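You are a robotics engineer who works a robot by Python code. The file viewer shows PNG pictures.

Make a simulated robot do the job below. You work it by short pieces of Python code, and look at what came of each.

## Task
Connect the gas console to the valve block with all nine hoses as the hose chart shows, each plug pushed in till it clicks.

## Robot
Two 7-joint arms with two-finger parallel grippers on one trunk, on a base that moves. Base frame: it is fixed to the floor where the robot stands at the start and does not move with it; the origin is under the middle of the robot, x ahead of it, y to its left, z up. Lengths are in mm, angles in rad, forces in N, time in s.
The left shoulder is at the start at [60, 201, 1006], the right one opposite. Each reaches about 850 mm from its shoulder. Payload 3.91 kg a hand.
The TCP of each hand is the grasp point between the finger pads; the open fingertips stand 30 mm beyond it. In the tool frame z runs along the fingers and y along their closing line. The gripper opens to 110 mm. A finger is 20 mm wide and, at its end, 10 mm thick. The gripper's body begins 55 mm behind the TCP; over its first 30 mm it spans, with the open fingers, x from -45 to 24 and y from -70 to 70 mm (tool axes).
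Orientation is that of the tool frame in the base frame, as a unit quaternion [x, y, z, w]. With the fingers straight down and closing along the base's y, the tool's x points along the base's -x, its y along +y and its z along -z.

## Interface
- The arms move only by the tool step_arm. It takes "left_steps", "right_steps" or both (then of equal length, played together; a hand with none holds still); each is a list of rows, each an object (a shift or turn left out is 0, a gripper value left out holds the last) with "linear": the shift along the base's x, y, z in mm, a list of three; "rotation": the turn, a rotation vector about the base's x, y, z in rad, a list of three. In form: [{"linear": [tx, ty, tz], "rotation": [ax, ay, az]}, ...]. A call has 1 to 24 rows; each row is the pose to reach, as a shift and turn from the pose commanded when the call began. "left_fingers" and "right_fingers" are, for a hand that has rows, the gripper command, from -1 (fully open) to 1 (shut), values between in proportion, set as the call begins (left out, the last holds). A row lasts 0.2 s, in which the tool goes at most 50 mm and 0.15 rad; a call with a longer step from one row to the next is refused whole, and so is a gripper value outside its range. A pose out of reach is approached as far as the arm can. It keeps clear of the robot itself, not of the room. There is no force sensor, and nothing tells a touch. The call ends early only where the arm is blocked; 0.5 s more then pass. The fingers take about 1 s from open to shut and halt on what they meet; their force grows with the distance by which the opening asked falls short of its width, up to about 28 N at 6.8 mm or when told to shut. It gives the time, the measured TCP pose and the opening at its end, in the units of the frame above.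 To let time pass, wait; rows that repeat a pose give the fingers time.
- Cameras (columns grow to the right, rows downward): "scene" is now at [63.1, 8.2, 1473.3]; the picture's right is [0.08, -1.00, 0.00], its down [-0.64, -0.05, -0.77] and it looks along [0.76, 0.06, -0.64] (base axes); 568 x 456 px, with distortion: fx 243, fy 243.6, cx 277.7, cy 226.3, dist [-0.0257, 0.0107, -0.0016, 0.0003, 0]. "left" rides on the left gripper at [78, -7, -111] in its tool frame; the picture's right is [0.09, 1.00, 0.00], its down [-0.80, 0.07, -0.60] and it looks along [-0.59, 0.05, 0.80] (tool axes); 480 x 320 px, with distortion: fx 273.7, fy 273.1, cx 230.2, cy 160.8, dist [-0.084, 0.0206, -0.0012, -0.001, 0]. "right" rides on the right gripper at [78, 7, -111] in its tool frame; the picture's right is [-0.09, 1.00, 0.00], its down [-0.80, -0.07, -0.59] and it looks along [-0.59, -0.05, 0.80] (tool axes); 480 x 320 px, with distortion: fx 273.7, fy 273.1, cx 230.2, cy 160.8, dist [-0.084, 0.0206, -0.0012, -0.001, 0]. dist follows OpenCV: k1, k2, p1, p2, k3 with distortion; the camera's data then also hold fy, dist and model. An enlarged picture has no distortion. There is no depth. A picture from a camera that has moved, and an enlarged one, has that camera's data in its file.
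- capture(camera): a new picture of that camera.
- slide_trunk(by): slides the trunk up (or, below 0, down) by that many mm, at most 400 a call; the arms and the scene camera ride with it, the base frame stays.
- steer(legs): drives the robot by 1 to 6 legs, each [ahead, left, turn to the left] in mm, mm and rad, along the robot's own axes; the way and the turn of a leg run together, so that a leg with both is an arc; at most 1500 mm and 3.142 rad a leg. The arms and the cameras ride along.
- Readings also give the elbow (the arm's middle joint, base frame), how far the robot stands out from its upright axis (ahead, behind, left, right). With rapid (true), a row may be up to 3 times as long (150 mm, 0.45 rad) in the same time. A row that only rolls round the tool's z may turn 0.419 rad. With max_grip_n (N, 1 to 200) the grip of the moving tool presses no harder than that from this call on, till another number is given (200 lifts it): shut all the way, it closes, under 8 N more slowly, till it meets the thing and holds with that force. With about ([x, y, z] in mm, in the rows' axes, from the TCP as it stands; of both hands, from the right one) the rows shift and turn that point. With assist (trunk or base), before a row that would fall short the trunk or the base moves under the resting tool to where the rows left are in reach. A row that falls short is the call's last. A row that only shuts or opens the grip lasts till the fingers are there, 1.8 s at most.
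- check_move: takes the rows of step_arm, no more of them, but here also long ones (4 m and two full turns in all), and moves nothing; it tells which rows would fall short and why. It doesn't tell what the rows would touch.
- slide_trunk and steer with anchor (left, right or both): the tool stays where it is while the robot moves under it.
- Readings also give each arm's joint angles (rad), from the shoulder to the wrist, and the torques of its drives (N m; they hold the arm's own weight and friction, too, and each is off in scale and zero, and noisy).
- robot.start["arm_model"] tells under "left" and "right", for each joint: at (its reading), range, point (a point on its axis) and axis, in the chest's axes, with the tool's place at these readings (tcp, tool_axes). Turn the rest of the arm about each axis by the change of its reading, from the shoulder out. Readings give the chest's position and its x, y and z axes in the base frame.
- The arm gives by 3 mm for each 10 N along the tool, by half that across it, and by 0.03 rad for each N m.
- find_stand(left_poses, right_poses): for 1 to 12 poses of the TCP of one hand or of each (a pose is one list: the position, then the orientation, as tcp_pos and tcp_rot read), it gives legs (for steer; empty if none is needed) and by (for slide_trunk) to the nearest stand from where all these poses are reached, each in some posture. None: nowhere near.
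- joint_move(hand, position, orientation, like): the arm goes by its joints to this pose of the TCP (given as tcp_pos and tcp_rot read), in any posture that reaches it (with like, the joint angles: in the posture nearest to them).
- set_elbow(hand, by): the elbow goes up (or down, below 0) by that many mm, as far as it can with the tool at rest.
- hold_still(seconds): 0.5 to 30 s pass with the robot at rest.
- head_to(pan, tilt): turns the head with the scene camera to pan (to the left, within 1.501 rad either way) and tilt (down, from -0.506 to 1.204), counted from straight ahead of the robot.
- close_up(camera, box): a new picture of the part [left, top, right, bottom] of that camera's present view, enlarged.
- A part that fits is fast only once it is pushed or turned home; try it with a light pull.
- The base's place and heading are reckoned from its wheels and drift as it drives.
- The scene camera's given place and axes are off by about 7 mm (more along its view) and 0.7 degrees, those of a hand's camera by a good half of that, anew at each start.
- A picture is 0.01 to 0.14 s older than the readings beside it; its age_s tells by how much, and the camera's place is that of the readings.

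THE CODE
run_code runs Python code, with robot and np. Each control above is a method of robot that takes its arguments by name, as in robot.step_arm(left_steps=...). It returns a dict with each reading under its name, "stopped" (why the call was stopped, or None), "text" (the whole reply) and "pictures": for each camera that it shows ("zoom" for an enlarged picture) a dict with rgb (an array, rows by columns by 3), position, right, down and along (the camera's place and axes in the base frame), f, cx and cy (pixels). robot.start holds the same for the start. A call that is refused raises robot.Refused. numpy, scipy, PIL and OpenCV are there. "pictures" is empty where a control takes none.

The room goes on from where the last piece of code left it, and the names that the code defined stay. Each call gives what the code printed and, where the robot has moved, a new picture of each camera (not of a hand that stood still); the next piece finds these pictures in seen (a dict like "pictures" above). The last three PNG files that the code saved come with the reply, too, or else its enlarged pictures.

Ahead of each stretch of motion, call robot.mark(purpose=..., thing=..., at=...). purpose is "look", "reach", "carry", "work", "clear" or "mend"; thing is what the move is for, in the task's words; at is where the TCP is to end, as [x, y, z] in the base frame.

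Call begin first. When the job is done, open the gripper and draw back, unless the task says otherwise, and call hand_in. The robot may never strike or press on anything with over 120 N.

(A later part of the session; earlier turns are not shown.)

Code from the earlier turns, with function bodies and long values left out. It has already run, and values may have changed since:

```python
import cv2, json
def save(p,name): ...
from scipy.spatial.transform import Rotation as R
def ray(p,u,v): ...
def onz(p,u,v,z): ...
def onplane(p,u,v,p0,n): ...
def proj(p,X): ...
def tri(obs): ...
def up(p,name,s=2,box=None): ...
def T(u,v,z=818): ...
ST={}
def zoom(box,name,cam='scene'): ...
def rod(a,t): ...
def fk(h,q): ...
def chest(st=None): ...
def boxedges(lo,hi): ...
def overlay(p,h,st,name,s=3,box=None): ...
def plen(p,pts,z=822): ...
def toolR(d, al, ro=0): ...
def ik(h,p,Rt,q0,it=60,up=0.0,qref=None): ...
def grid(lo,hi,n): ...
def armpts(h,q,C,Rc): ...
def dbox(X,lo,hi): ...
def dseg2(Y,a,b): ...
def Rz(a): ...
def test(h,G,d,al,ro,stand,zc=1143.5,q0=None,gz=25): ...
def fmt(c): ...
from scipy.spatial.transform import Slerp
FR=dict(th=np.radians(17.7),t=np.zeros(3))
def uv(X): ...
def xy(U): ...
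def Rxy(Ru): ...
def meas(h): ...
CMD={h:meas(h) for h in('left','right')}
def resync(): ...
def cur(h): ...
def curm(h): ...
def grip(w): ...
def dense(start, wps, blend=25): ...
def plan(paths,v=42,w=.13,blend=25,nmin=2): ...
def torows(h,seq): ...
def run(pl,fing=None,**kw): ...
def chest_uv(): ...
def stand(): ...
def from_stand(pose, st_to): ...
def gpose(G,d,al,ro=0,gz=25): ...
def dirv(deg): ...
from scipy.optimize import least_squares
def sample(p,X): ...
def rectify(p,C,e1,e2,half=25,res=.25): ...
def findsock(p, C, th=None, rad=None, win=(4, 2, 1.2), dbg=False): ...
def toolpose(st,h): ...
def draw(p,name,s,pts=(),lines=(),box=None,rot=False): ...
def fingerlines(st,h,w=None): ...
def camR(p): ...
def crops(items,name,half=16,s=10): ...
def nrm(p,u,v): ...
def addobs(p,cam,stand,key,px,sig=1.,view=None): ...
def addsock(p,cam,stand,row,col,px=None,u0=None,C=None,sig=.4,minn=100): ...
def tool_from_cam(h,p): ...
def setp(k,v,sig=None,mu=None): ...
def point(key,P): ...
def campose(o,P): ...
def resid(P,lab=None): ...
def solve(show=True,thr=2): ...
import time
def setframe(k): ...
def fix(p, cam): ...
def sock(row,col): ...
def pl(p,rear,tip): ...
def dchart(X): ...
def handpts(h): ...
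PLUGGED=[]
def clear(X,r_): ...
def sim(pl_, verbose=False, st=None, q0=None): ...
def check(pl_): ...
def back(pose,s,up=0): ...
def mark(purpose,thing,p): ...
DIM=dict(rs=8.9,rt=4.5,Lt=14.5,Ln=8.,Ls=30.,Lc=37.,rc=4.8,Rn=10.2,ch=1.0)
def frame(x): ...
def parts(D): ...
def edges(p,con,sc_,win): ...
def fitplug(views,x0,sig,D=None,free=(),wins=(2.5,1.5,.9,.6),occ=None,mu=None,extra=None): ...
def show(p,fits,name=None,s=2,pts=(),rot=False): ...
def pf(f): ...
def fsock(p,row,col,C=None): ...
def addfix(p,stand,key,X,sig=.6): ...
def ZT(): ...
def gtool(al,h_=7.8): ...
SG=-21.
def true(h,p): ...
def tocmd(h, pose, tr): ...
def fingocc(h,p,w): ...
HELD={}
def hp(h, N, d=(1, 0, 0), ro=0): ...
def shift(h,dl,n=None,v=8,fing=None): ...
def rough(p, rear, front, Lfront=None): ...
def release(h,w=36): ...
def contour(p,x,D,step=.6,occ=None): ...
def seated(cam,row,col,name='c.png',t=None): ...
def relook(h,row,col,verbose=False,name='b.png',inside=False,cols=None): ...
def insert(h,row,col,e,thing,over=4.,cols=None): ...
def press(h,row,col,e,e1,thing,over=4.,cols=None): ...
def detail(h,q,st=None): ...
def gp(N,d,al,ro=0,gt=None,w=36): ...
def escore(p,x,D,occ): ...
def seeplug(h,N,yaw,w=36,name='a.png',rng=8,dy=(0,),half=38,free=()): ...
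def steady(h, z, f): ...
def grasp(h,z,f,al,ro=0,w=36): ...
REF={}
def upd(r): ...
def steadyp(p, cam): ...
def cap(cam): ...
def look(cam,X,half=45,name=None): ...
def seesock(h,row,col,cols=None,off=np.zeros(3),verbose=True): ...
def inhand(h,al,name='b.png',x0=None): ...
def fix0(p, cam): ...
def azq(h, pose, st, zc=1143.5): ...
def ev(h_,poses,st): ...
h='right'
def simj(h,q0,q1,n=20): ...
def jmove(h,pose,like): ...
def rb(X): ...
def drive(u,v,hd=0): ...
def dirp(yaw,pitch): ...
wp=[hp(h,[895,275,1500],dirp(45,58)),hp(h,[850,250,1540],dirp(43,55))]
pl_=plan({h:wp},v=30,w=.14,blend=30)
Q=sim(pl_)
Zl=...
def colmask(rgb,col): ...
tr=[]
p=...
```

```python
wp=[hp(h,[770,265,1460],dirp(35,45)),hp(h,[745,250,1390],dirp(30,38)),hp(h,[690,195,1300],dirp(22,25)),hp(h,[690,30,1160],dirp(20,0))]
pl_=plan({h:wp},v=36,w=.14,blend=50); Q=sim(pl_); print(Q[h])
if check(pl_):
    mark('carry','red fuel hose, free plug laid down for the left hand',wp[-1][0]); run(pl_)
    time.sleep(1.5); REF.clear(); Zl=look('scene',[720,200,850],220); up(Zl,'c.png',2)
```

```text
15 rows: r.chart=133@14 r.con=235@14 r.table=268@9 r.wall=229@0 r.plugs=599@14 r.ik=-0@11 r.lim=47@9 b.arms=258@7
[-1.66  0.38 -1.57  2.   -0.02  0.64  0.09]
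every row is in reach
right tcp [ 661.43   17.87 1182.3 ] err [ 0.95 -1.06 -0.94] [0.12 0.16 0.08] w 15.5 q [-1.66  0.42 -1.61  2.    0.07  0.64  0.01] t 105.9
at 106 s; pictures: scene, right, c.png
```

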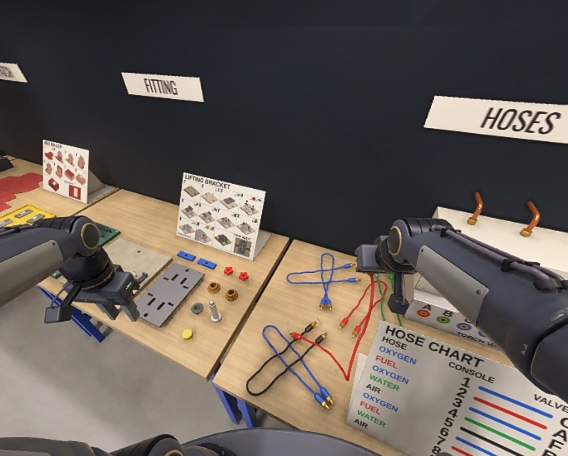

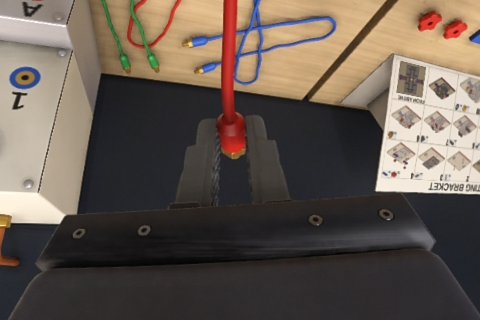

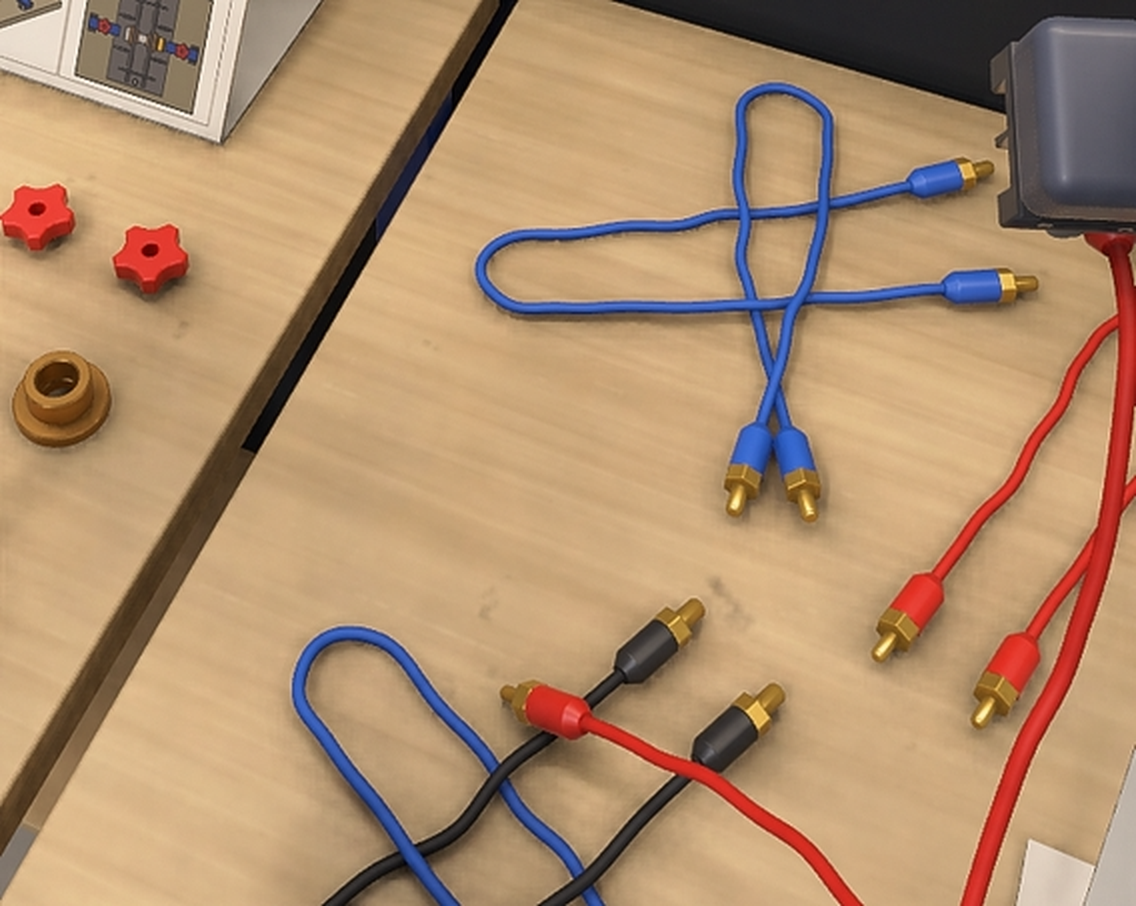

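```python
def toolRn(d,n,al):
    d=np.array(d,float)/np.linalg.norm(d); n=np.array(n,float); n=n-d*(n@d); n/=np.linalg.norm(n); a=np.radians(al)
    z=np.cos(a)*n+np.sin(a)*d; x=-np.cos(a)*d+np.sin(a)*n; return np.stack([x,np.cross(z,x),z],1)
def gpn(N,d,n,al,h_=10):
    Rt=toolRn(d,n,al); d=np.array(d,float)/np.linalg.norm(d); return np.array(N,float)+SG*d-Rt@gtool(al,h_),Rt
def seq(h,wps,f,start=None,v=42,w=.13,blend=40):
    # rows at the fractions f of the path
    Ps,Rs=dense(start or cur(h),wps,blend); ds=np.maximum(np.linalg.norm(np.diff(Ps,axis=0),axis=1)/v,(Rs[1:]*Rs[:-1].inv()).magnitude()/w)+1e-9
    s=np.r_[0,np.cumsum(ds)]; ss=np.clip(np.array(f)*s[-1],0,s[-1]); print(h,'largest step',np.diff(np.r_[0,ss]).max().round(2))
    return list(zip(np.stack([np.interp(ss,s,Ps[:,i]) for i in range(3)],1),Slerp(s,Rs)(ss).as_matrix()))
def frac(w): w=np.array(w,float); return np.cumsum(w)/w.sum()
print(onz(Zl,505/2,692/2,826),onz(Zl,588/2,722/2,836))
Np=np.array([600,180,895.]); DN=np.array([0,0,-1.])
for az in(-75,-55):
    gc=gpn(Np,DN,dirv(az),26); pre=back(gc,75)
    mid=gp(np.array([470,400,1040]),dirv(80),0)
    plL=plan({'left':[mid,pre]},v=42,w=.14,blend=60); Q=sim(plL); print(az,Q['left']); check(plL)
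```

```text
[611.59 189.92 826.  ] [608.9  151.45 836.  ]
18 rows: l.chart=318@17 l.con=512@17 l.table=125@17 l.wall=413@17 l.plugs=875@17 l.ik=-0@6 l.lim=62@6 b.arms=239@9
-75 [0.4  0.91 0.21 1.75 0.71 0.92 0.7 ]
every row is in reach
19 rows: l.chart=285@18 l.con=529@18 l.table=125@18 l.wall=463@18 l.plugs=851@18 l.ik=-0@12 l.lim=56@18 b.arms=238@10
-55 [0.66 0.87 0.45 2.1  1.11 0.5  0.38]
every row is in reach
at 106 s; pictures: scene
```

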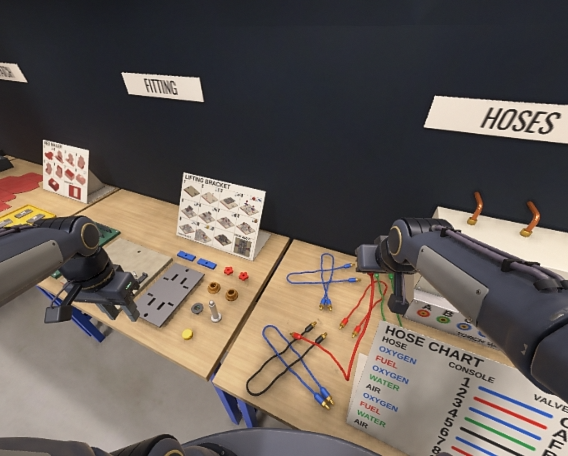

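```python
fp=fix(p,'scene'); print([onz(fp,298,345,z_).round() for z_ in(970,990,1010)])
hang=np.array([610,178.]); off=32*dirv(60)[:2]
wp=[hp(h,[*(hang+off+[5,-50]),1290],dirp(45,28)),hp(h,[*(hang+off),1365],dirp(60,50)),hp(h,[*(hang+off),1460],dirp(60,50))]
Np=np.array([*hang,893.]); gc=gpn(Np,DN,dirv(-72),26); pre=back(gc,85)
nA=11; A=seq(h,wp[:2],frac([.5]+[1]*(nA-3)+[.8,.6]),blend=50); B=seq(h,wp[2:],frac([1,1,.9,.8,.8,.8,.8,.7,.5]),start=wp[1])
Lr=seq('left',[mid,pre],frac([.5]+[1]*17+[.8,.4]),blend=60,w=.14)
pl_={'right':A+B,'left':Lr}; Q=sim(pl_); print(Q)
if check(pl_):
    mark('reach','red fuel hose, hanging plug for valve block E',gc[0]); run(pl_,fing={'left':grip(70)})
    for i in range(6):
        REF.clear(); p=cap('left'); m=colmask(p['rgb'],'red').astype(np.uint8); dt=cv2.distanceTransform(m,cv2.DIST_L2,3); print(np.unravel_index(dt.argmax(),dt.shape)[::-1]); time.sleep(.1)
    up(p,'a.png',2)
```

```text
[array([909., 225., 970.]), array([888., 220., 990.]), array([ 867.,  216., 1010.])]
right largest step 0.87
right largest step 0.31
left largest step 0.85
20 rows: l.chart=320@19 l.con=519@19 l.table=128@19 l.wall=413@19 l.plugs=878@19 l.ik=-0@19 l.lim=62@7 r.chart=141@0 r.con=246@0 r.table=268@1 r.wall=371@0 r.plugs=610@0 r.ik=-11@6 r.lim=1@6 b.arms=193@9
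{'left': array([0.41, 0.89, 0.2 , 1.77, 0.76, 0.9 , 0.69]), 'right': array([-2.06,  0.55, -1.96,  1.76,  1.4 ,  0.7 , -1.29])}
every row is in reach
right tcp [ 607.27  171.83 1451.5 ] err [ 0.04 -0.76  0.72] [-0.07 -0.09 -0.25] w 15.5 q [-2.05  0.58 -1.99  1.76  1.43  0.73 -1.29] t 110.4
left tcp [580.13 269.74 959.8 ] err [ 0.33 -1.22 -1.1 ] [-0.17  0.04  0.4 ] w 69.8 q [0.57 0.94 0.43 1.78 0.56 0.81 0.83] t 110.4
(np.int64(252), np.int64(0))
(np.int64(261), np.int64(3))
(np.int64(259), np.int64(0))
(np.int64(252), np.int64(0))
(np.int64(246), np.int64(0))
(np.int64(244), np.int64(0))
at 111 s; pictures: scene, right, left, a.png
```

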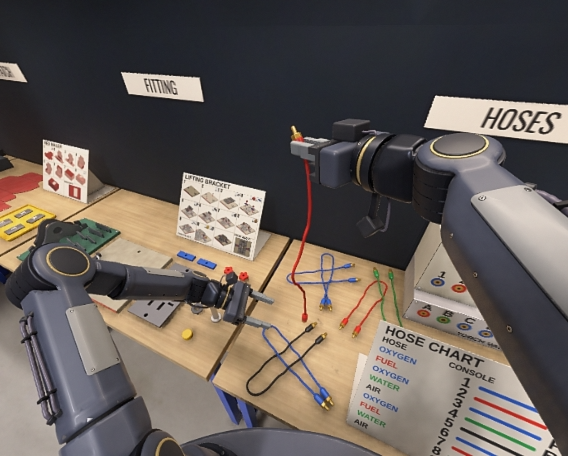

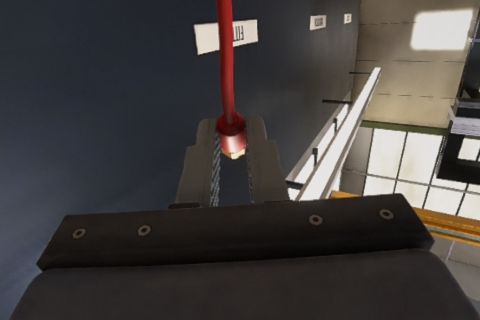

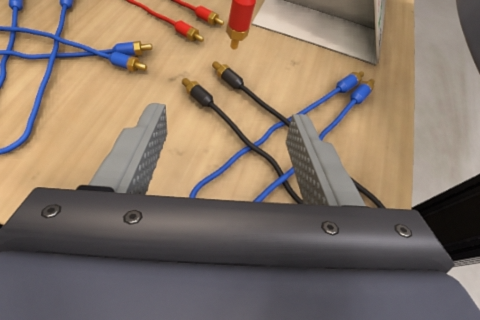

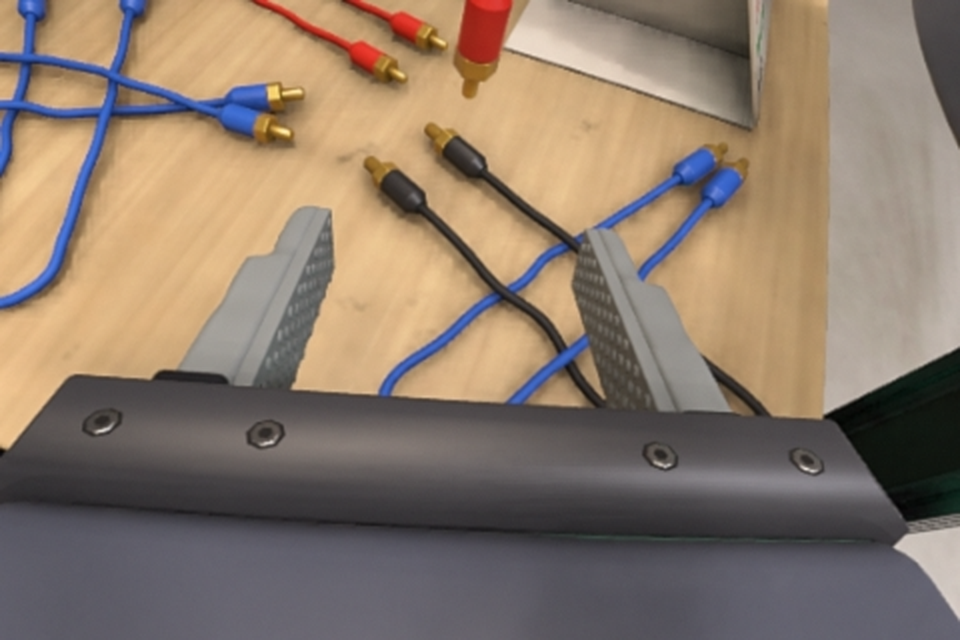

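```python
RB=[np.eye(3)]
def frame(x): return np.array(x[:3]),RB[0]@Rz(x[3])@rod(np.array([0,1.,0]),-x[4])@rod(np.array([1.,0,0]),x[5])
def basis(d):
    d=np.array(d,float)/np.linalg.norm(d); a=np.cross([0,1,0] if abs(d[1])<.9 else [1,0,0],d); a/=np.linalg.norm(a); return np.stack([d,np.cross(a,d),a],1)
def gridfit(z,N,d,rng=16,sig=8,occ=None,stp=2.):
    # search across the line of sight, then fit
    RB[0]=basis(d)
    try:
        c=[]
        for a in np.arange(-rng,rng+.1,stp):
            for b_ in np.arange(-rng,rng+.1,stp):
                x=np.r_[np.array(N)+a*z['right']+b_*z['down'],0,0,0]; c.append((escore(z,x,DIM,occ),x))
        c.sort(key=lambda t:-t[0]); fs=[fitplug([z],x+[0,0,0,0,0,ro],[sig,sig,sig,.2,.2,.5],wins=(2.5,1.5,.9,.6),occ=[occ]) for s_,x in c[:2] for ro in(0,.5)]
        f=max(fs,key=lambda f:f['inl']); f['im']=show(z,[f],None,1.2)
    finally: RB[0]=np.eye(3)
    return f
pS=cap('scene'); X,e_=tri([(pS,305,319),(p,237,36)]); print(X,e_)
ZZ=[(look('left',X+[0,0,5],45),look('scene',X+[0,0,5],45)) for i in range(6)]
FF=[]
for a,b_ in ZZ:
    fa=gridfit(a,X,DN,rng=12); fb=gridfit(b_,X,DN,rng=12); FF.append((fa,fb)); print(fa['N'],fa['d'],fa['inl'],fa['n'],'|',fb['N'],fb['d'],fb['inl'],fb['n'])
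FF[-1][0]['im'].save('a.png'); FF[-1][1]['im'].save('b.png')
```

```text
[616.24 149.8  933.45] [2.881419953713849, 2.8814199537139067]
[613.2  152.16 943.18] [ 0.07  0.1  -0.99] 106 133 | [612.18 149.94 939.56] [ 0.08  0.02 -1.  ] 154 160
[613.2  152.01 943.13] [ 0.07  0.09 -0.99] 105 132 | [612.19 149.95 939.55] [ 0.08  0.03 -1.  ] 153 160
[613.26 151.98 943.05] [ 0.07  0.09 -0.99] 101 133 | [612.21 149.95 939.51] [ 0.08  0.02 -1.  ] 153 160
[614.1  149.35 942.21] [ 0.12 -0.08 -0.99] 107 131 | [612.24 149.95 939.46] [ 0.08  0.02 -1.  ] 153 159
[614.05 149.5  942.29] [ 0.12 -0.07 -0.99] 107 131 | [612.2  149.94 939.52] [ 0.08  0.02 -1.  ] 153 160
[614.11 149.29 942.17] [ 0.12 -0.08 -0.99] 107 130 | [612.26 149.96 939.41] [ 0.08  0.02 -1.  ] 154 160
at 111 s; pictures: a.png, b.png
```

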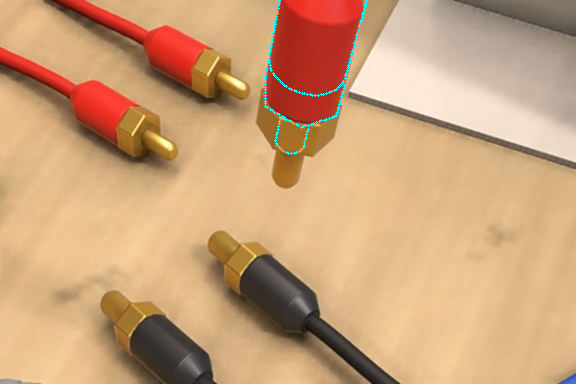

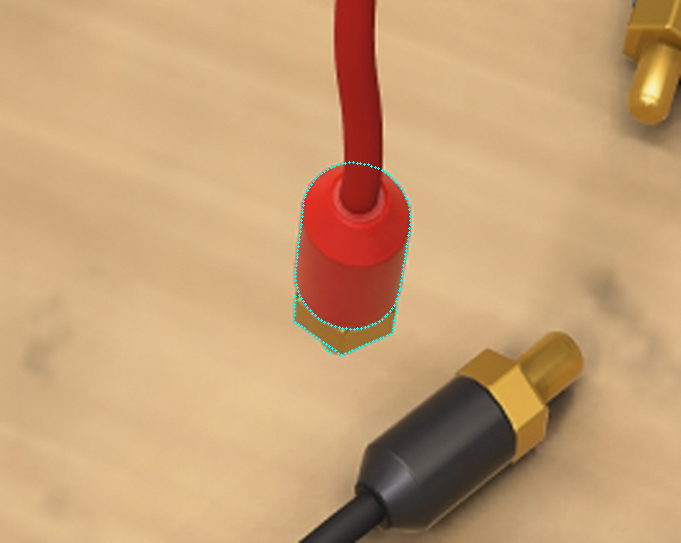

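```python
def fit2(views,N,d,occ=None,sig=6):
    RB[0]=basis(d)
    try:
        fs=[fitplug(views,np.r_[np.array(N)+a*np.array(d),0,0,ro],[sig,sig,sig,.2,.2,.5],wins=(4,2.5,1.5,.9,.6),occ=occ) for a in(-6,-3,0,3,6) for ro in(0,.5)]
        f=max(fs,key=lambda f:f['inl']); f['ims']=[show(v,[f],None,1.2) for v in views]
    finally: RB[0]=np.eye(3)
    print(f['N'],f['d'],f['inl'],f['n']); return f
f=fit2(list(ZZ[-1]),[616,150,934],[.08,0,-1]); f['ims'][0].save('a.png')
Nh,dh=f['N'],f['d']; gc=gpn(Nh,dh,dirv(-72),26); pre=back(gc,38)
pl_=plan({'left':[pre]},v=30); sim(pl_)
if f['inl']>.7*f['n']:
    run(pl_,fing={'left':grip(50)})
    ZZ=[(look('left',Nh+[0,0,10],42),look('scene',Nh+[0,0,10],42)) for i in range(4)]
    for a,b_ in ZZ:
        fb=gridfit(b_,Nh,dh,rng=12); f=fit2([a,b_],fb['N'],fb['d'],occ=[fingocc('left',a,50),None])
    f['ims'][0].save('b.png')
```

```text
[614.22 150.6  934.85] [ 0.08  0.03 -1.  ] 284 364
4 rows: l.chart=250@3 l.con=456@3 l.table=131@0 l.wall=404@3 l.plugs=811@3 l.ik=-0@3 l.lim=77@3 b.arms=287@0
left tcp [593.93 196.86 982.7 ] err [ 0.53 -5.13  0.5 ] [-0.1   0.21  0.  ] w 49.7 q [0.48 0.94 0.53 1.89 0.65 0.57 0.78] t 112.6
[613.6  147.31 934.43] [ 0.08  0.02 -1.  ] 240 290
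[613.6  147.31 934.4 ] [ 0.08  0.02 -1.  ] 238 290
[613.56 147.39 934.44] [ 0.08  0.02 -1.  ] 243 291
[613.6  147.31 934.4 ] [ 0.08  0.02 -1.  ] 240 289
at 113 s; pictures: scene, left, a.png, b.png
```

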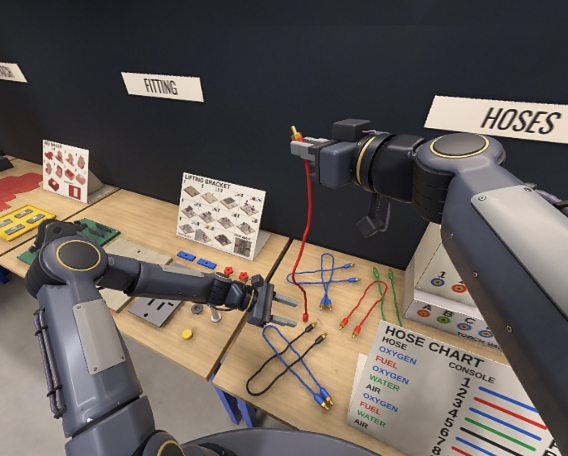

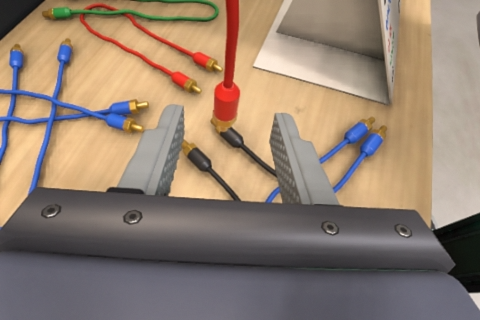

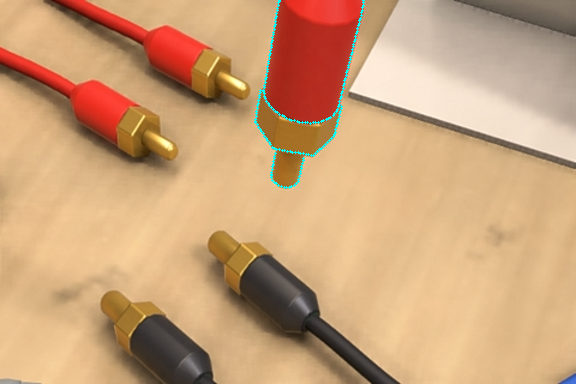

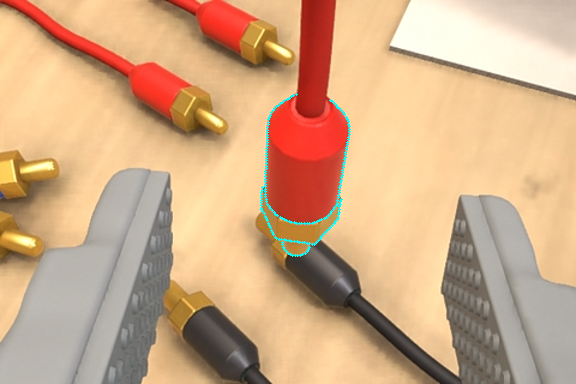

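```python
a=ZZ[-1][0]; tr=true('left',a); print(tr[0]-cur('left')[0])
gc=gpn(f['N']+[0,1,0],f['d'],dirv(-72),26,h_=11); c=tocmd('left',gc,tr)
run(plan({'left':[c]},v=20,nmin=3),fing={'left':grip(34)})
run({'left':[c]},fing={'left':1.})
def inhand(h,al,name='b.png',x0=None,sig=1.2,h_=7.8):
    p=cap(h); tp,Rt=true(h,p)
    if x0 is None:
        a=np.radians(al); dt=np.array([-np.cos(a),0,np.sin(a)]); Nt=gtool(al,h_)-SG*dt
    else: Nt,dt=x0
    N=tp+Rt@Nt; d=Rt@dt; d/=np.linalg.norm(d); z=look(h,N-8*d,33); occ=[fingocc(h,z,16)]
    y=Rt[:,1]-d*(Rt[:,1]@d); y/=np.linalg.norm(y); RB[0]=np.stack([d,y,np.cross(d,y)],1)
    try:
        ex=lambda y:[(Rt[:,1]@(y[:3]-20*frame(y)[1][:,0]-tp))/.3]
        sh=(0,) if x0 is not None else(0,-3,3)
        fs=[fitplug([z],np.r_[N+a*RB[0][:,2],0,0,ro],[sig,sig,sig,.03,.08,.6],occ=occ,extra=ex,mu=np.r_[N,0,0,ro]) for ro in(0,.35,.7) for a in sh]
        f=max(fs,key=lambda f:f['inl']); show(z,[f],name,2)
    finally: RB[0]=np.eye(3)
    Nn=Rt.T@(f['N']-tp); dn=Rt.T@f['d']
    print(f"inl {f['inl']}/{f['n']}",'in hand N',Nn,'was',Nt,'tilt %.1f yaw %.1f'%(np.degrees(np.arctan2(dn[2],-dn[0])),np.degrees(dn[1])),'| world d',f['d'].round(3).tolist())
    HELD[h]=(Nn,dn); return z,f
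zi,fi=inhand('left',26,sig=2.5,h_=11)
zs=look('scene',fi['N']+[0,0,10],42); fb=gridfit(zs,fi['N'],fi['d'],rng=4); print(fi['N'],fb['N'],fb['d']); fb['im'].save('c.png')
```

```text
[-2.24 -3.12 -0.74]
left tcp [607.28 167.41 964.9 ] err [ 0.31 -2.88 -0.55] [0.19 0.05 0.26] w 33.6 q [0.44 1.04 0.56 1.87 0.68 0.49 0.74] t 113.8
left tcp [607.51 167.12 964.5 ] err [ 0.54 -3.17 -0.95] [0.13 0.12 0.21] w 15.4 q [0.44 1.04 0.56 1.87 0.68 0.49 0.74] t 114.6
inl 106/111 in hand N [-17.56   0.02  34.75] was [-18.62   0.    31.72] tilt 25.5 yaw -0.4 | world d [0.089, 0.029, -0.996]
[615.2  146.43 934.78] [612.03 145.94 941.08] [ 0.04 -0.01 -1.  ]
at 115 s; pictures: scene, left, b.png, c.png
```

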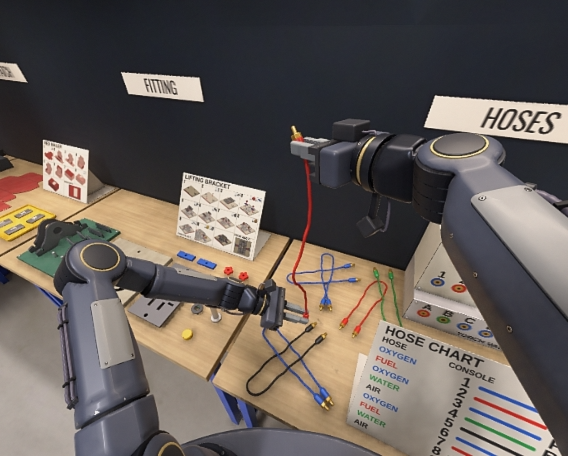

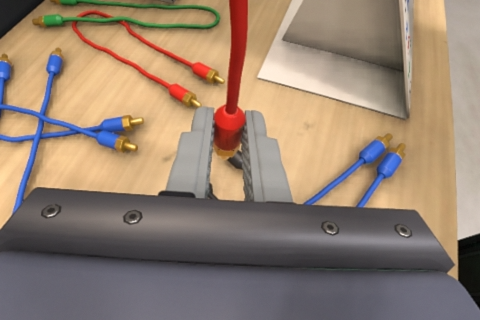

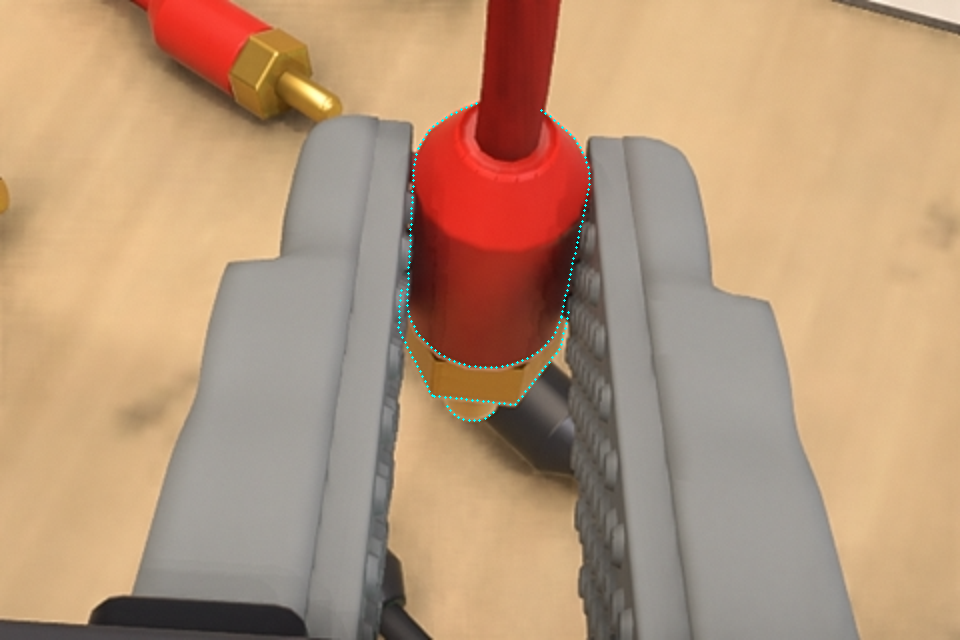

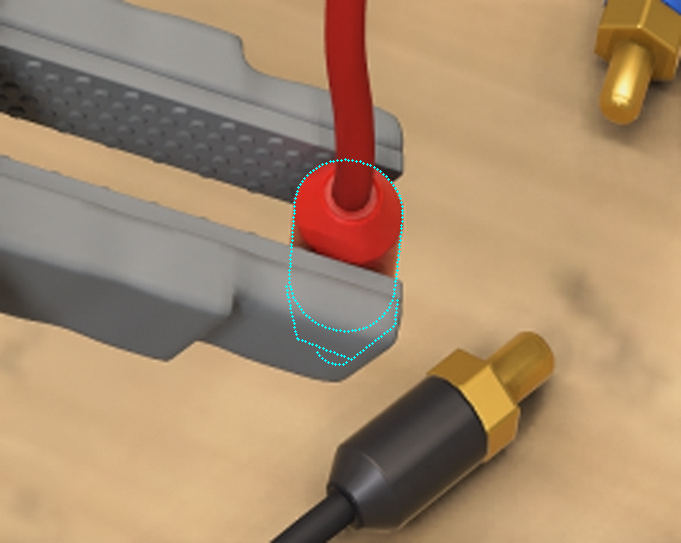

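```python
def hpn(h,N,d,n):
    Nt,dt=HELD[h]; al=np.degrees(np.arctan2(dt[2],-dt[0])); Rt=toolRn(d,n,al); return np.array(N,float)-Rt@Nt,Rt
S3=(205,-430,0)
cR=from_stand(hp('right',[790,-546,1130]),S3); cL=from_stand(hp('left',[790,-290,1130]),S3); print(cR[0],cL[0])
pl_=plan({'left':[hpn('left',[640,235,985],dirp(20,-40),dirv(-70)),hp('left',[680,330,1080],dirv(20),ro=45),cL],'right':[hp('right',[700,110,1290],dirp(40,25)),cR]},v=42,w=.14,blend=50)
Q=sim(pl_); print(Q)
print([round(np.linalg.norm(a[0]-b_[0])) for a,b_ in zip(pl_['left'],pl_['right'])])
if check(pl_):
    mark('carry','red fuel hose to console 7 and valve block E',hp('right',sock('c',7))[0]); run(pl_)
```

```text
[ 747.19  109.06 1153.24] [ 662.43  350.92 1153.8 ]
20 rows: l.chart=223@0 l.con=428@0 l.table=132@0 l.wall=360@19 l.plugs=781@0 l.ik=-0@7 l.lim=66@5 r.chart=136@19 r.con=229@19 r.table=268@8 r.wall=281@19 r.plugs=615@0 r.ik=-0@0 r.lim=21@0 b.arms=128@19
{'left': array([-0.53,  0.46, -0.31,  1.59, -0.42,  0.78,  0.44]), 'right': array([-1.18,  0.9 , -1.37,  1.66,  0.74,  0.75, -0.35])}
[474, 453, 433, 415, 399, 383, 366, 350, 336, 323, 311, 301, 292, 282, 272, 264, 259, 256, 256, 256]
every row is in reach
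left tcp [ 661.24  348.2  1151.6 ] err [-1.19 -2.72 -2.2 ] [-0.34  0.22  0.26] w 15.3 q [-0.18  0.45  0.16  1.6  -0.69  0.87  0.64] t 119.2
right tcp [ 749.33  106.1  1152.5 ] err [ 2.14 -2.96 -0.74] [0.1  0.19 0.23] w 15.5 q [-1.2   1.07 -1.57  1.66  1.02  0.9  -0.53] t 119.2
at 119 s; pictures: scene, right, left
```

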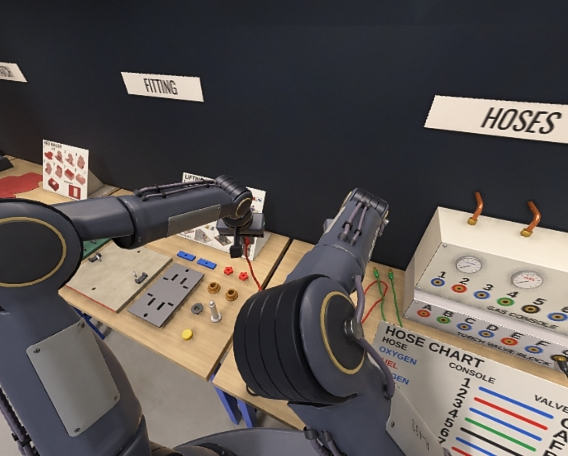

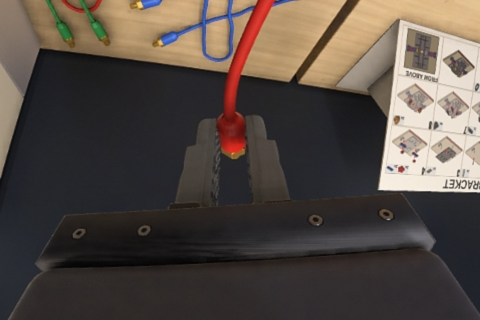

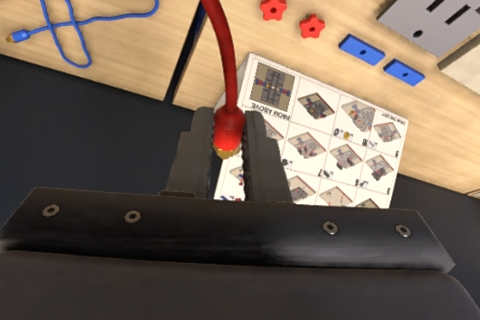

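```python
def simdrive(to):
    s0=stand(); C,_=chest_uv(); best={}
    ph=np.radians(to[2]-s0[2]); d=(Rz(-np.radians(s0[2]))@np.r_[np.array(to[:2])-s0[:2],0])[:2]
    Mf=lambda ph: np.eye(2) if abs(ph)<1e-4 else np.array([[np.sin(ph),-(1-np.cos(ph))],[1-np.cos(ph),np.sin(ph)]])/ph
    l=np.linalg.solve(Mf(ph),d)
    for t in np.linspace(0,1,15):
        c=s0[:2]+(Rz(np.radians(s0[2]))@np.r_[Mf(ph*t)@l*t,0])[:2]; Rc=Rz(np.radians(s0[2])+ph*t)
        for h_ in('left','right'):
            q=np.array(ST[h_+'_joint angles']); X,r_=armpts(h_,q,np.r_[c,C[2]],Rc); pp,Rr,_,_=fk(h_,q); tip=Rc@(pp+30*Rr[:,2])+np.r_[c,C[2]]
            for k,v in clear(np.vstack([X,tip]),np.r_[r_,35]).items(): best[h_[0]+'.'+k]=min(best.get(h_[0]+'.'+k,1e9),v)
        for k,leg in(('legL',(412,282)),('legR',(430,-735))): best[k]=min(best.get(k,1e9),np.linalg.norm(c-leg)-287)
    print(fmt(best)); return min(best.values())
print(uv(ST['right_elbow']),uv(ST['left_elbow']))
if simdrive(S3)>20:
    r=drive(*S3)
    tR,_=seesock('right','c',7,cols=[('b',c) for c in range(3,9)]); tL,_=seesock('left','b',5,cols=[('b',c) for c in range(1,6)])
```

```text
[ 345.57   89.46 1390.3 ] [ 284.52  364.77 1436.9 ]
l.chart=115 l.con=50 l.table=268 l.wall=239 l.plugs=297 r.chart=105 r.con=23 r.table=267 r.wall=213 r.plugs=108 legL=48 legR=92
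left carried cmd - measured [ 0.61 -3.92  1.5 ] [ 0.26 -0.05 -0.44]
right carried cmd - measured [-2.61 -4.63  0.34] [ 0.08 -0.18 -0.45]
drive None [ 199.04 -429.34    0.16] 122.3
no socket seen
no socket seen
at 122 s; pictures: scene, right, left
```

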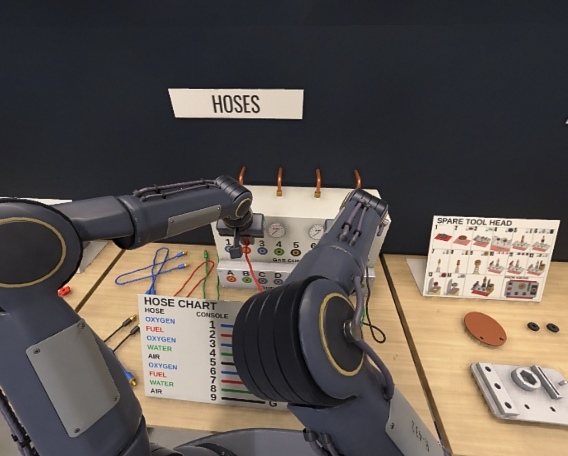

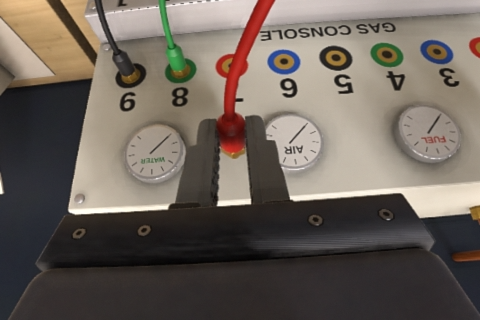

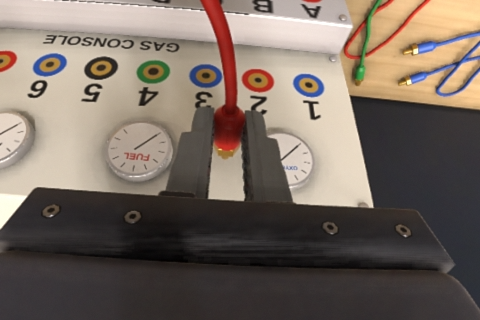

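```python
from scipy.signal import fftconvolve
def coarse(z,C,half=22):
    I=np.nan_to_num(rectify(z,C,np.array([0,-1.,0]),np.array([0,0,-1.]),half=half+12,res=.5)).astype(np.uint8)
    hsv=cv2.cvtColor(I,cv2.COLOR_RGB2HSV).astype(int); m=((hsv[...,0]>12)&(hsv[...,0]<28)&(hsv[...,1]>140)&(hsv[...,2]>60)).astype(float)
    a=np.arange(-12,12.1,.5); rr=np.hypot(*np.meshgrid(a,a)); K=((rr>5.5)&(rr<11)).astype(float); c=fftconvolve(m,K/K.sum(),mode='valid')
    i,j=np.unravel_index(c.argmax(),c.shape); return C+[0,-(j*.5-half),-(i*.5-half)],c.max()
def syncxy():
    for h_ in CMD:
        tp,Rt=tool_from_cam(h_,cap(h_)['raw']); pm,Rm=meas(h_); p=(tp+pm)/2; p[2]=(p[2]*2+CMD[h_][0][2]*3)/5
        Ra=R.from_matrix([Rt,Rm]).mean().as_matrix(); a=R.from_matrix(Ra@CMD[h_][1].T).as_rotvec()[2]; CMD[h_]=(p,Rz(a)@CMD[h_][1])
def reloc(cams=('left','right','scene')):
    ob=[]
    for cam in cams:
        p=cap(cam); H,W=p['rgb'].shape[:2]
        for row in 'cb':
            for c in range(1,10):
                if (row,c) in PLUGGED: continue
                C=sock(row,c); q=proj(p,C)
                if (C-p['position'])@p['along']<50 or not(20<q[0]<W-20 and 14<q[1]<(H-12 if cam=='scene' else 185)): continue
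                z=look(cam,C,36); C2,sc_=coarse(z,C)
                if sc_<.7: continue
                s=findsock(z,C2,th=0.)
                if s and s['n']>140: ob.append((z,row,c,s['X']))
    print([(z['cam'][0],r_,c) for z,r_,c,X in ob])
    if len(ob)<3: print('too few'); return ob
    c0=np.array([850,-430,0.]); cs=sorted({o[0]['cam'] for o in ob})
    def f(x):
        r=[]
        for z,row,c,X in ob:
            k=cs.index(z['cam']); P_=Rz(x[2])@(sock(row,c)-c0)+c0+[x[0],x[1],0]+x[3+3*k:6+3*k]; o=z['position']; d=(X-o)/np.linalg.norm(X-o); r.append(np.cross(P_-o,d)/(.25 if z['cam']!='scene' else .6))
        return np.r_[np.concatenate(r),x[3:]/1.,x[2]/.02]
    s=least_squares(f,np.zeros(3+3*len(cs)),loss='soft_l1',x_scale='jac'); x=s.x; print('shift',x[:2],'turn',np.degrees(x[2]).round(2),dict(zip(cs,x[3:].reshape(-1,3).round(1).tolist())),'cost',round(s.cost,1))
    # new table coordinates: U' = Rz(-a)(U-c0-t)+c0
    t=np.array([x[0],x[1],0]); FR['t']=Rz(-x[2])@(FR['t']+c0+t)-c0; FR['th']+=x[2]
    for k in[k for k in REF if k.startswith('full')]: REF.pop(k)
    print('stand',stand()); return ob
syncxy(); ob=reloc()
```

```text
[('l', 'c', 1), ('l', 'c', 2), ('l', 'c', 3), ('l', 'c', 4), ('l', 'c', 5), ('l', 'c', 6), ('r', 'c', 3), ('r', 'c', 4), ('r', 'c', 5), ('r', 'c', 6), ('s', 'c', 3), ('s', 'c', 4), ('s', 'c', 5), ('s', 'b', 1), ('s', 'b', 2), ('s', 'b', 3), ('s', 'b', 4)]
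shift [-4.89  6.48] turn 0.43 {'left': [-0.4, 0.6, -1.3], 'right': [0.2, -1.1, -0.7], 'scene': [0.2, 0.2, 0.1]} cost 2.4
stand [ 203.9  -430.97   -0.27]
at 122 s; pictures: 494_zoom.png, 495_zoom.png, 496_zoom.png
```

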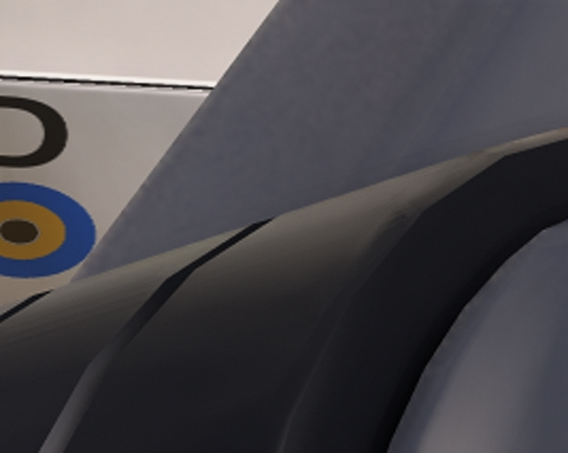

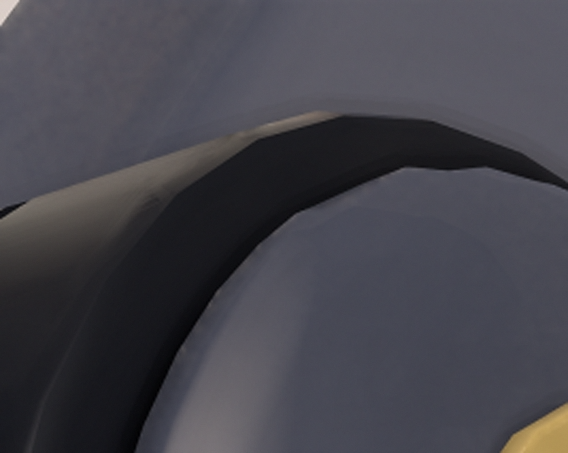

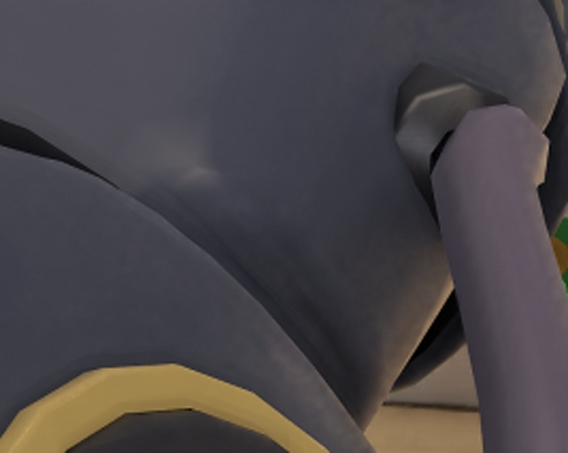

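```python
h='right'; S=sock('c',7); pre=hp(h,S-[26,0,0])
pl_=plan({h:[(pre[0]-[22,0,-25],pre[1]),pre]},v=35,blend=30); sim(pl_)
if check(pl_):
    mark('carry','red fuel hose plug to console 7',hp(h,S)[0]); run(pl_)
    e=relook(h,'c',7,verbose=True); print(detail(h,ST['right_joint angles']))
```

```text
6 rows: r.chart=75@3 r.con=39@5 r.table=233@5 r.wall=228@5 r.plugs=77@5 r.ik=-0@5 r.lim=95@2 b.arms=129@1
every row is in reach
right tcp [ 806.29 -544.65 1018.3 ] err [-0.42  1.24  0.14] [-0.02  0.19  0.18] w 15.5 q [-0.95  1.22 -1.26  1.63  1.27  0.63 -0.7 ] t 124.0
   c 5 [0.   0.43 0.08] 180 0.1 [18.13 11.11]
   c 6 [0.   0.59 0.04] 180 0.1 [18.14 11.12]
   c 7 [0.   0.62 0.22] 80 0.19 [17.86 11.01]
panel shift [-0.02  0.52  0.1 ] sd [0.18 0.08 0.08] n 3
inl 85/105 in hand N [-15.43   0.15  36.6 ] was [-15.22   0.3   36.09] tilt 31.3 yaw 0.1 | world d [1.0, 0.001, -0.01]
>> tip - socket [-11.9    1.43   0.29] nut - socket [-25.9    1.42   0.44] true-cmd [-0.32  1.59  0.8 ] | torques [-6.96, -10.6, -3.82, -4.64, 0.3, -0.57, -0.05]
cam=84 brkt=110 link2=115 fore1=119 | elbow [ 452. -427. 1340.]
at 124 s; pictures: scene, right, b.png
```

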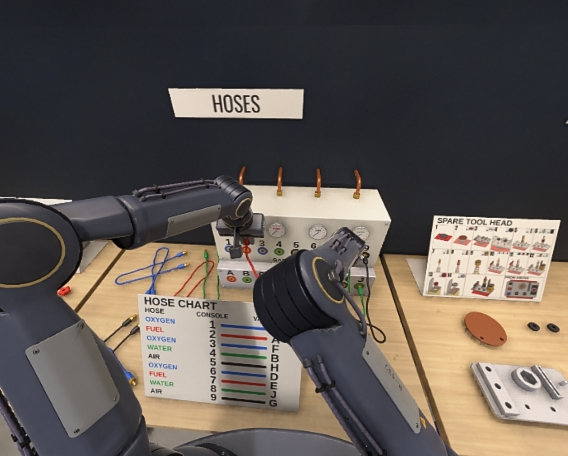

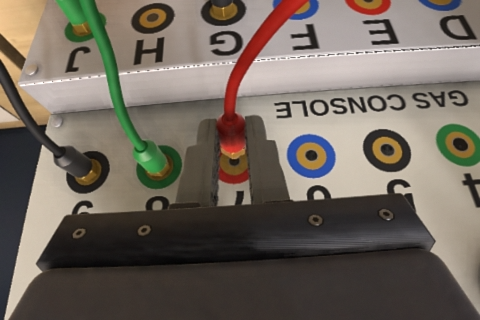

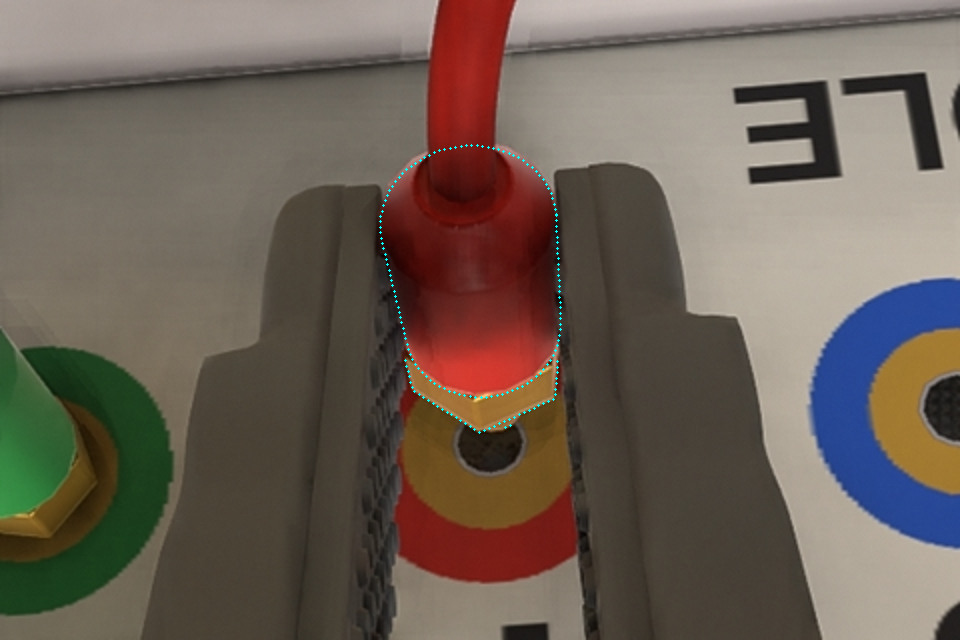

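```python
ok,e3=insert(h,'c',7,e,'red fuel hose plug into console 7')
S=sock('b',5); preL=hp('left',S-[24,0,0])
pRt=cur('right'); bR=back(pRt,55)
wL=[hp('left',[790,-380,1040],dirp(0,-10)),hp('left',[790,-420,930],dirp(0,-8)),preL]
wR=[bR,(bR[0]+[-30,-90,140],bR[1])]
pl_=plan({'left':wL,'right':wR},v=35,blend=30); Q=sim(pl_); print(Q['left'],detail('left',Q['left']))
```

```text
right tcp [ 822.83 -544.75 1018.6 ] err [-0.78  2.57  0.73] [0.02 0.41 0.19] w 15.5 q [-0.91  1.24 -1.26  1.56  1.24  0.66 -0.67] t 125.3
panel shift [-0.74 -1.16  0.45] sd [0.19 0.1  0.09] n 3
inl 90/105 in hand N [-15.47   0.1   36.68] was [-15.43   0.15  36.6 ] tilt 31.1 yaw -0.0 | world d [1.0, -0.0, -0.011]
>> tip - socket [4.29 0.17 0.41] nut - socket [-9.71  0.17  0.56] true-cmd [-1.    1.71  1.42] | torques [-5.13, -11.28, -4.4, -5.15, 0.53, -1.65, -0.06]
right tcp [ 830.54 -545.35 1019.5 ] err [-6.06  1.97  1.63] [0.13 0.87 0.09] w 15.5 q [-0.89  1.25 -1.26  1.51  1.22  0.68 -0.62] t 126.3
panel shift [-1.15 -1.13 -0.07] sd [0.16 0.09 0.09] n 3
inl 96/103 in hand N [-15.42   0.07  36.44] was [-15.47   0.1   36.68] tilt 30.2 yaw -0.0 | world d [1.0, -0.0, -0.006]
>> tip - socket [12.16  0.4   0.68] nut - socket [-1.83  0.4   0.77] true-cmd [-5.7   2.01  1.77] | torques [-4.45, -10.84, -5.14, -9.52, 1.43, -3.58, 0.01]
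right tcp [ 830.13 -545.32 1019.  ] err [1.91 2.   1.13] [ 0.03  0.07 -0.04] w 15.5 q [-0.9   1.24 -1.26  1.54  1.24  0.65 -0.65] t 127.0
panel shift [-1.33 -0.87 -0.15] sd [0.16 0.09 0.08] n 3
inl 93/100 in hand N [-15.29   0.09  36.28] was [-15.42   0.07  36.44] tilt 30.2 yaw 0.0 | world d [1.0, 0.001, 0.009]
>> tip - socket [11.83  0.4   0.83] nut - socket [-2.17  0.38  0.71] true-cmd [2.16 1.97 1.13] | torques [-7.14, -11.18, -4.34, -2.86, -0.14, -0.36, -0.03]
HOLDS push lag [-5.38  0.42  0.97] pull lag [2.48 0.38 0.33]
10 rows: l.chart=21@5 l.con=60@9 l.table=123@9 l.wall=252@4 l.plugs=74@8 l.ik=-0@1 l.lim=94@9 r.chart=90@1 r.con=24@0 r.table=244@0 r.wall=213@0 r.plugs=78@0 r.ik=-0@0 r.lim=87@0 b.arms=63@4
[-0.6   1.12 -0.29  1.56 -0.83  0.33  1.19] cam=22 fore0=27 wrist=28 fore1=28 | elbow [ 520. -336. 1339.]
at 127 s; pictures: scene, right, b.png
```

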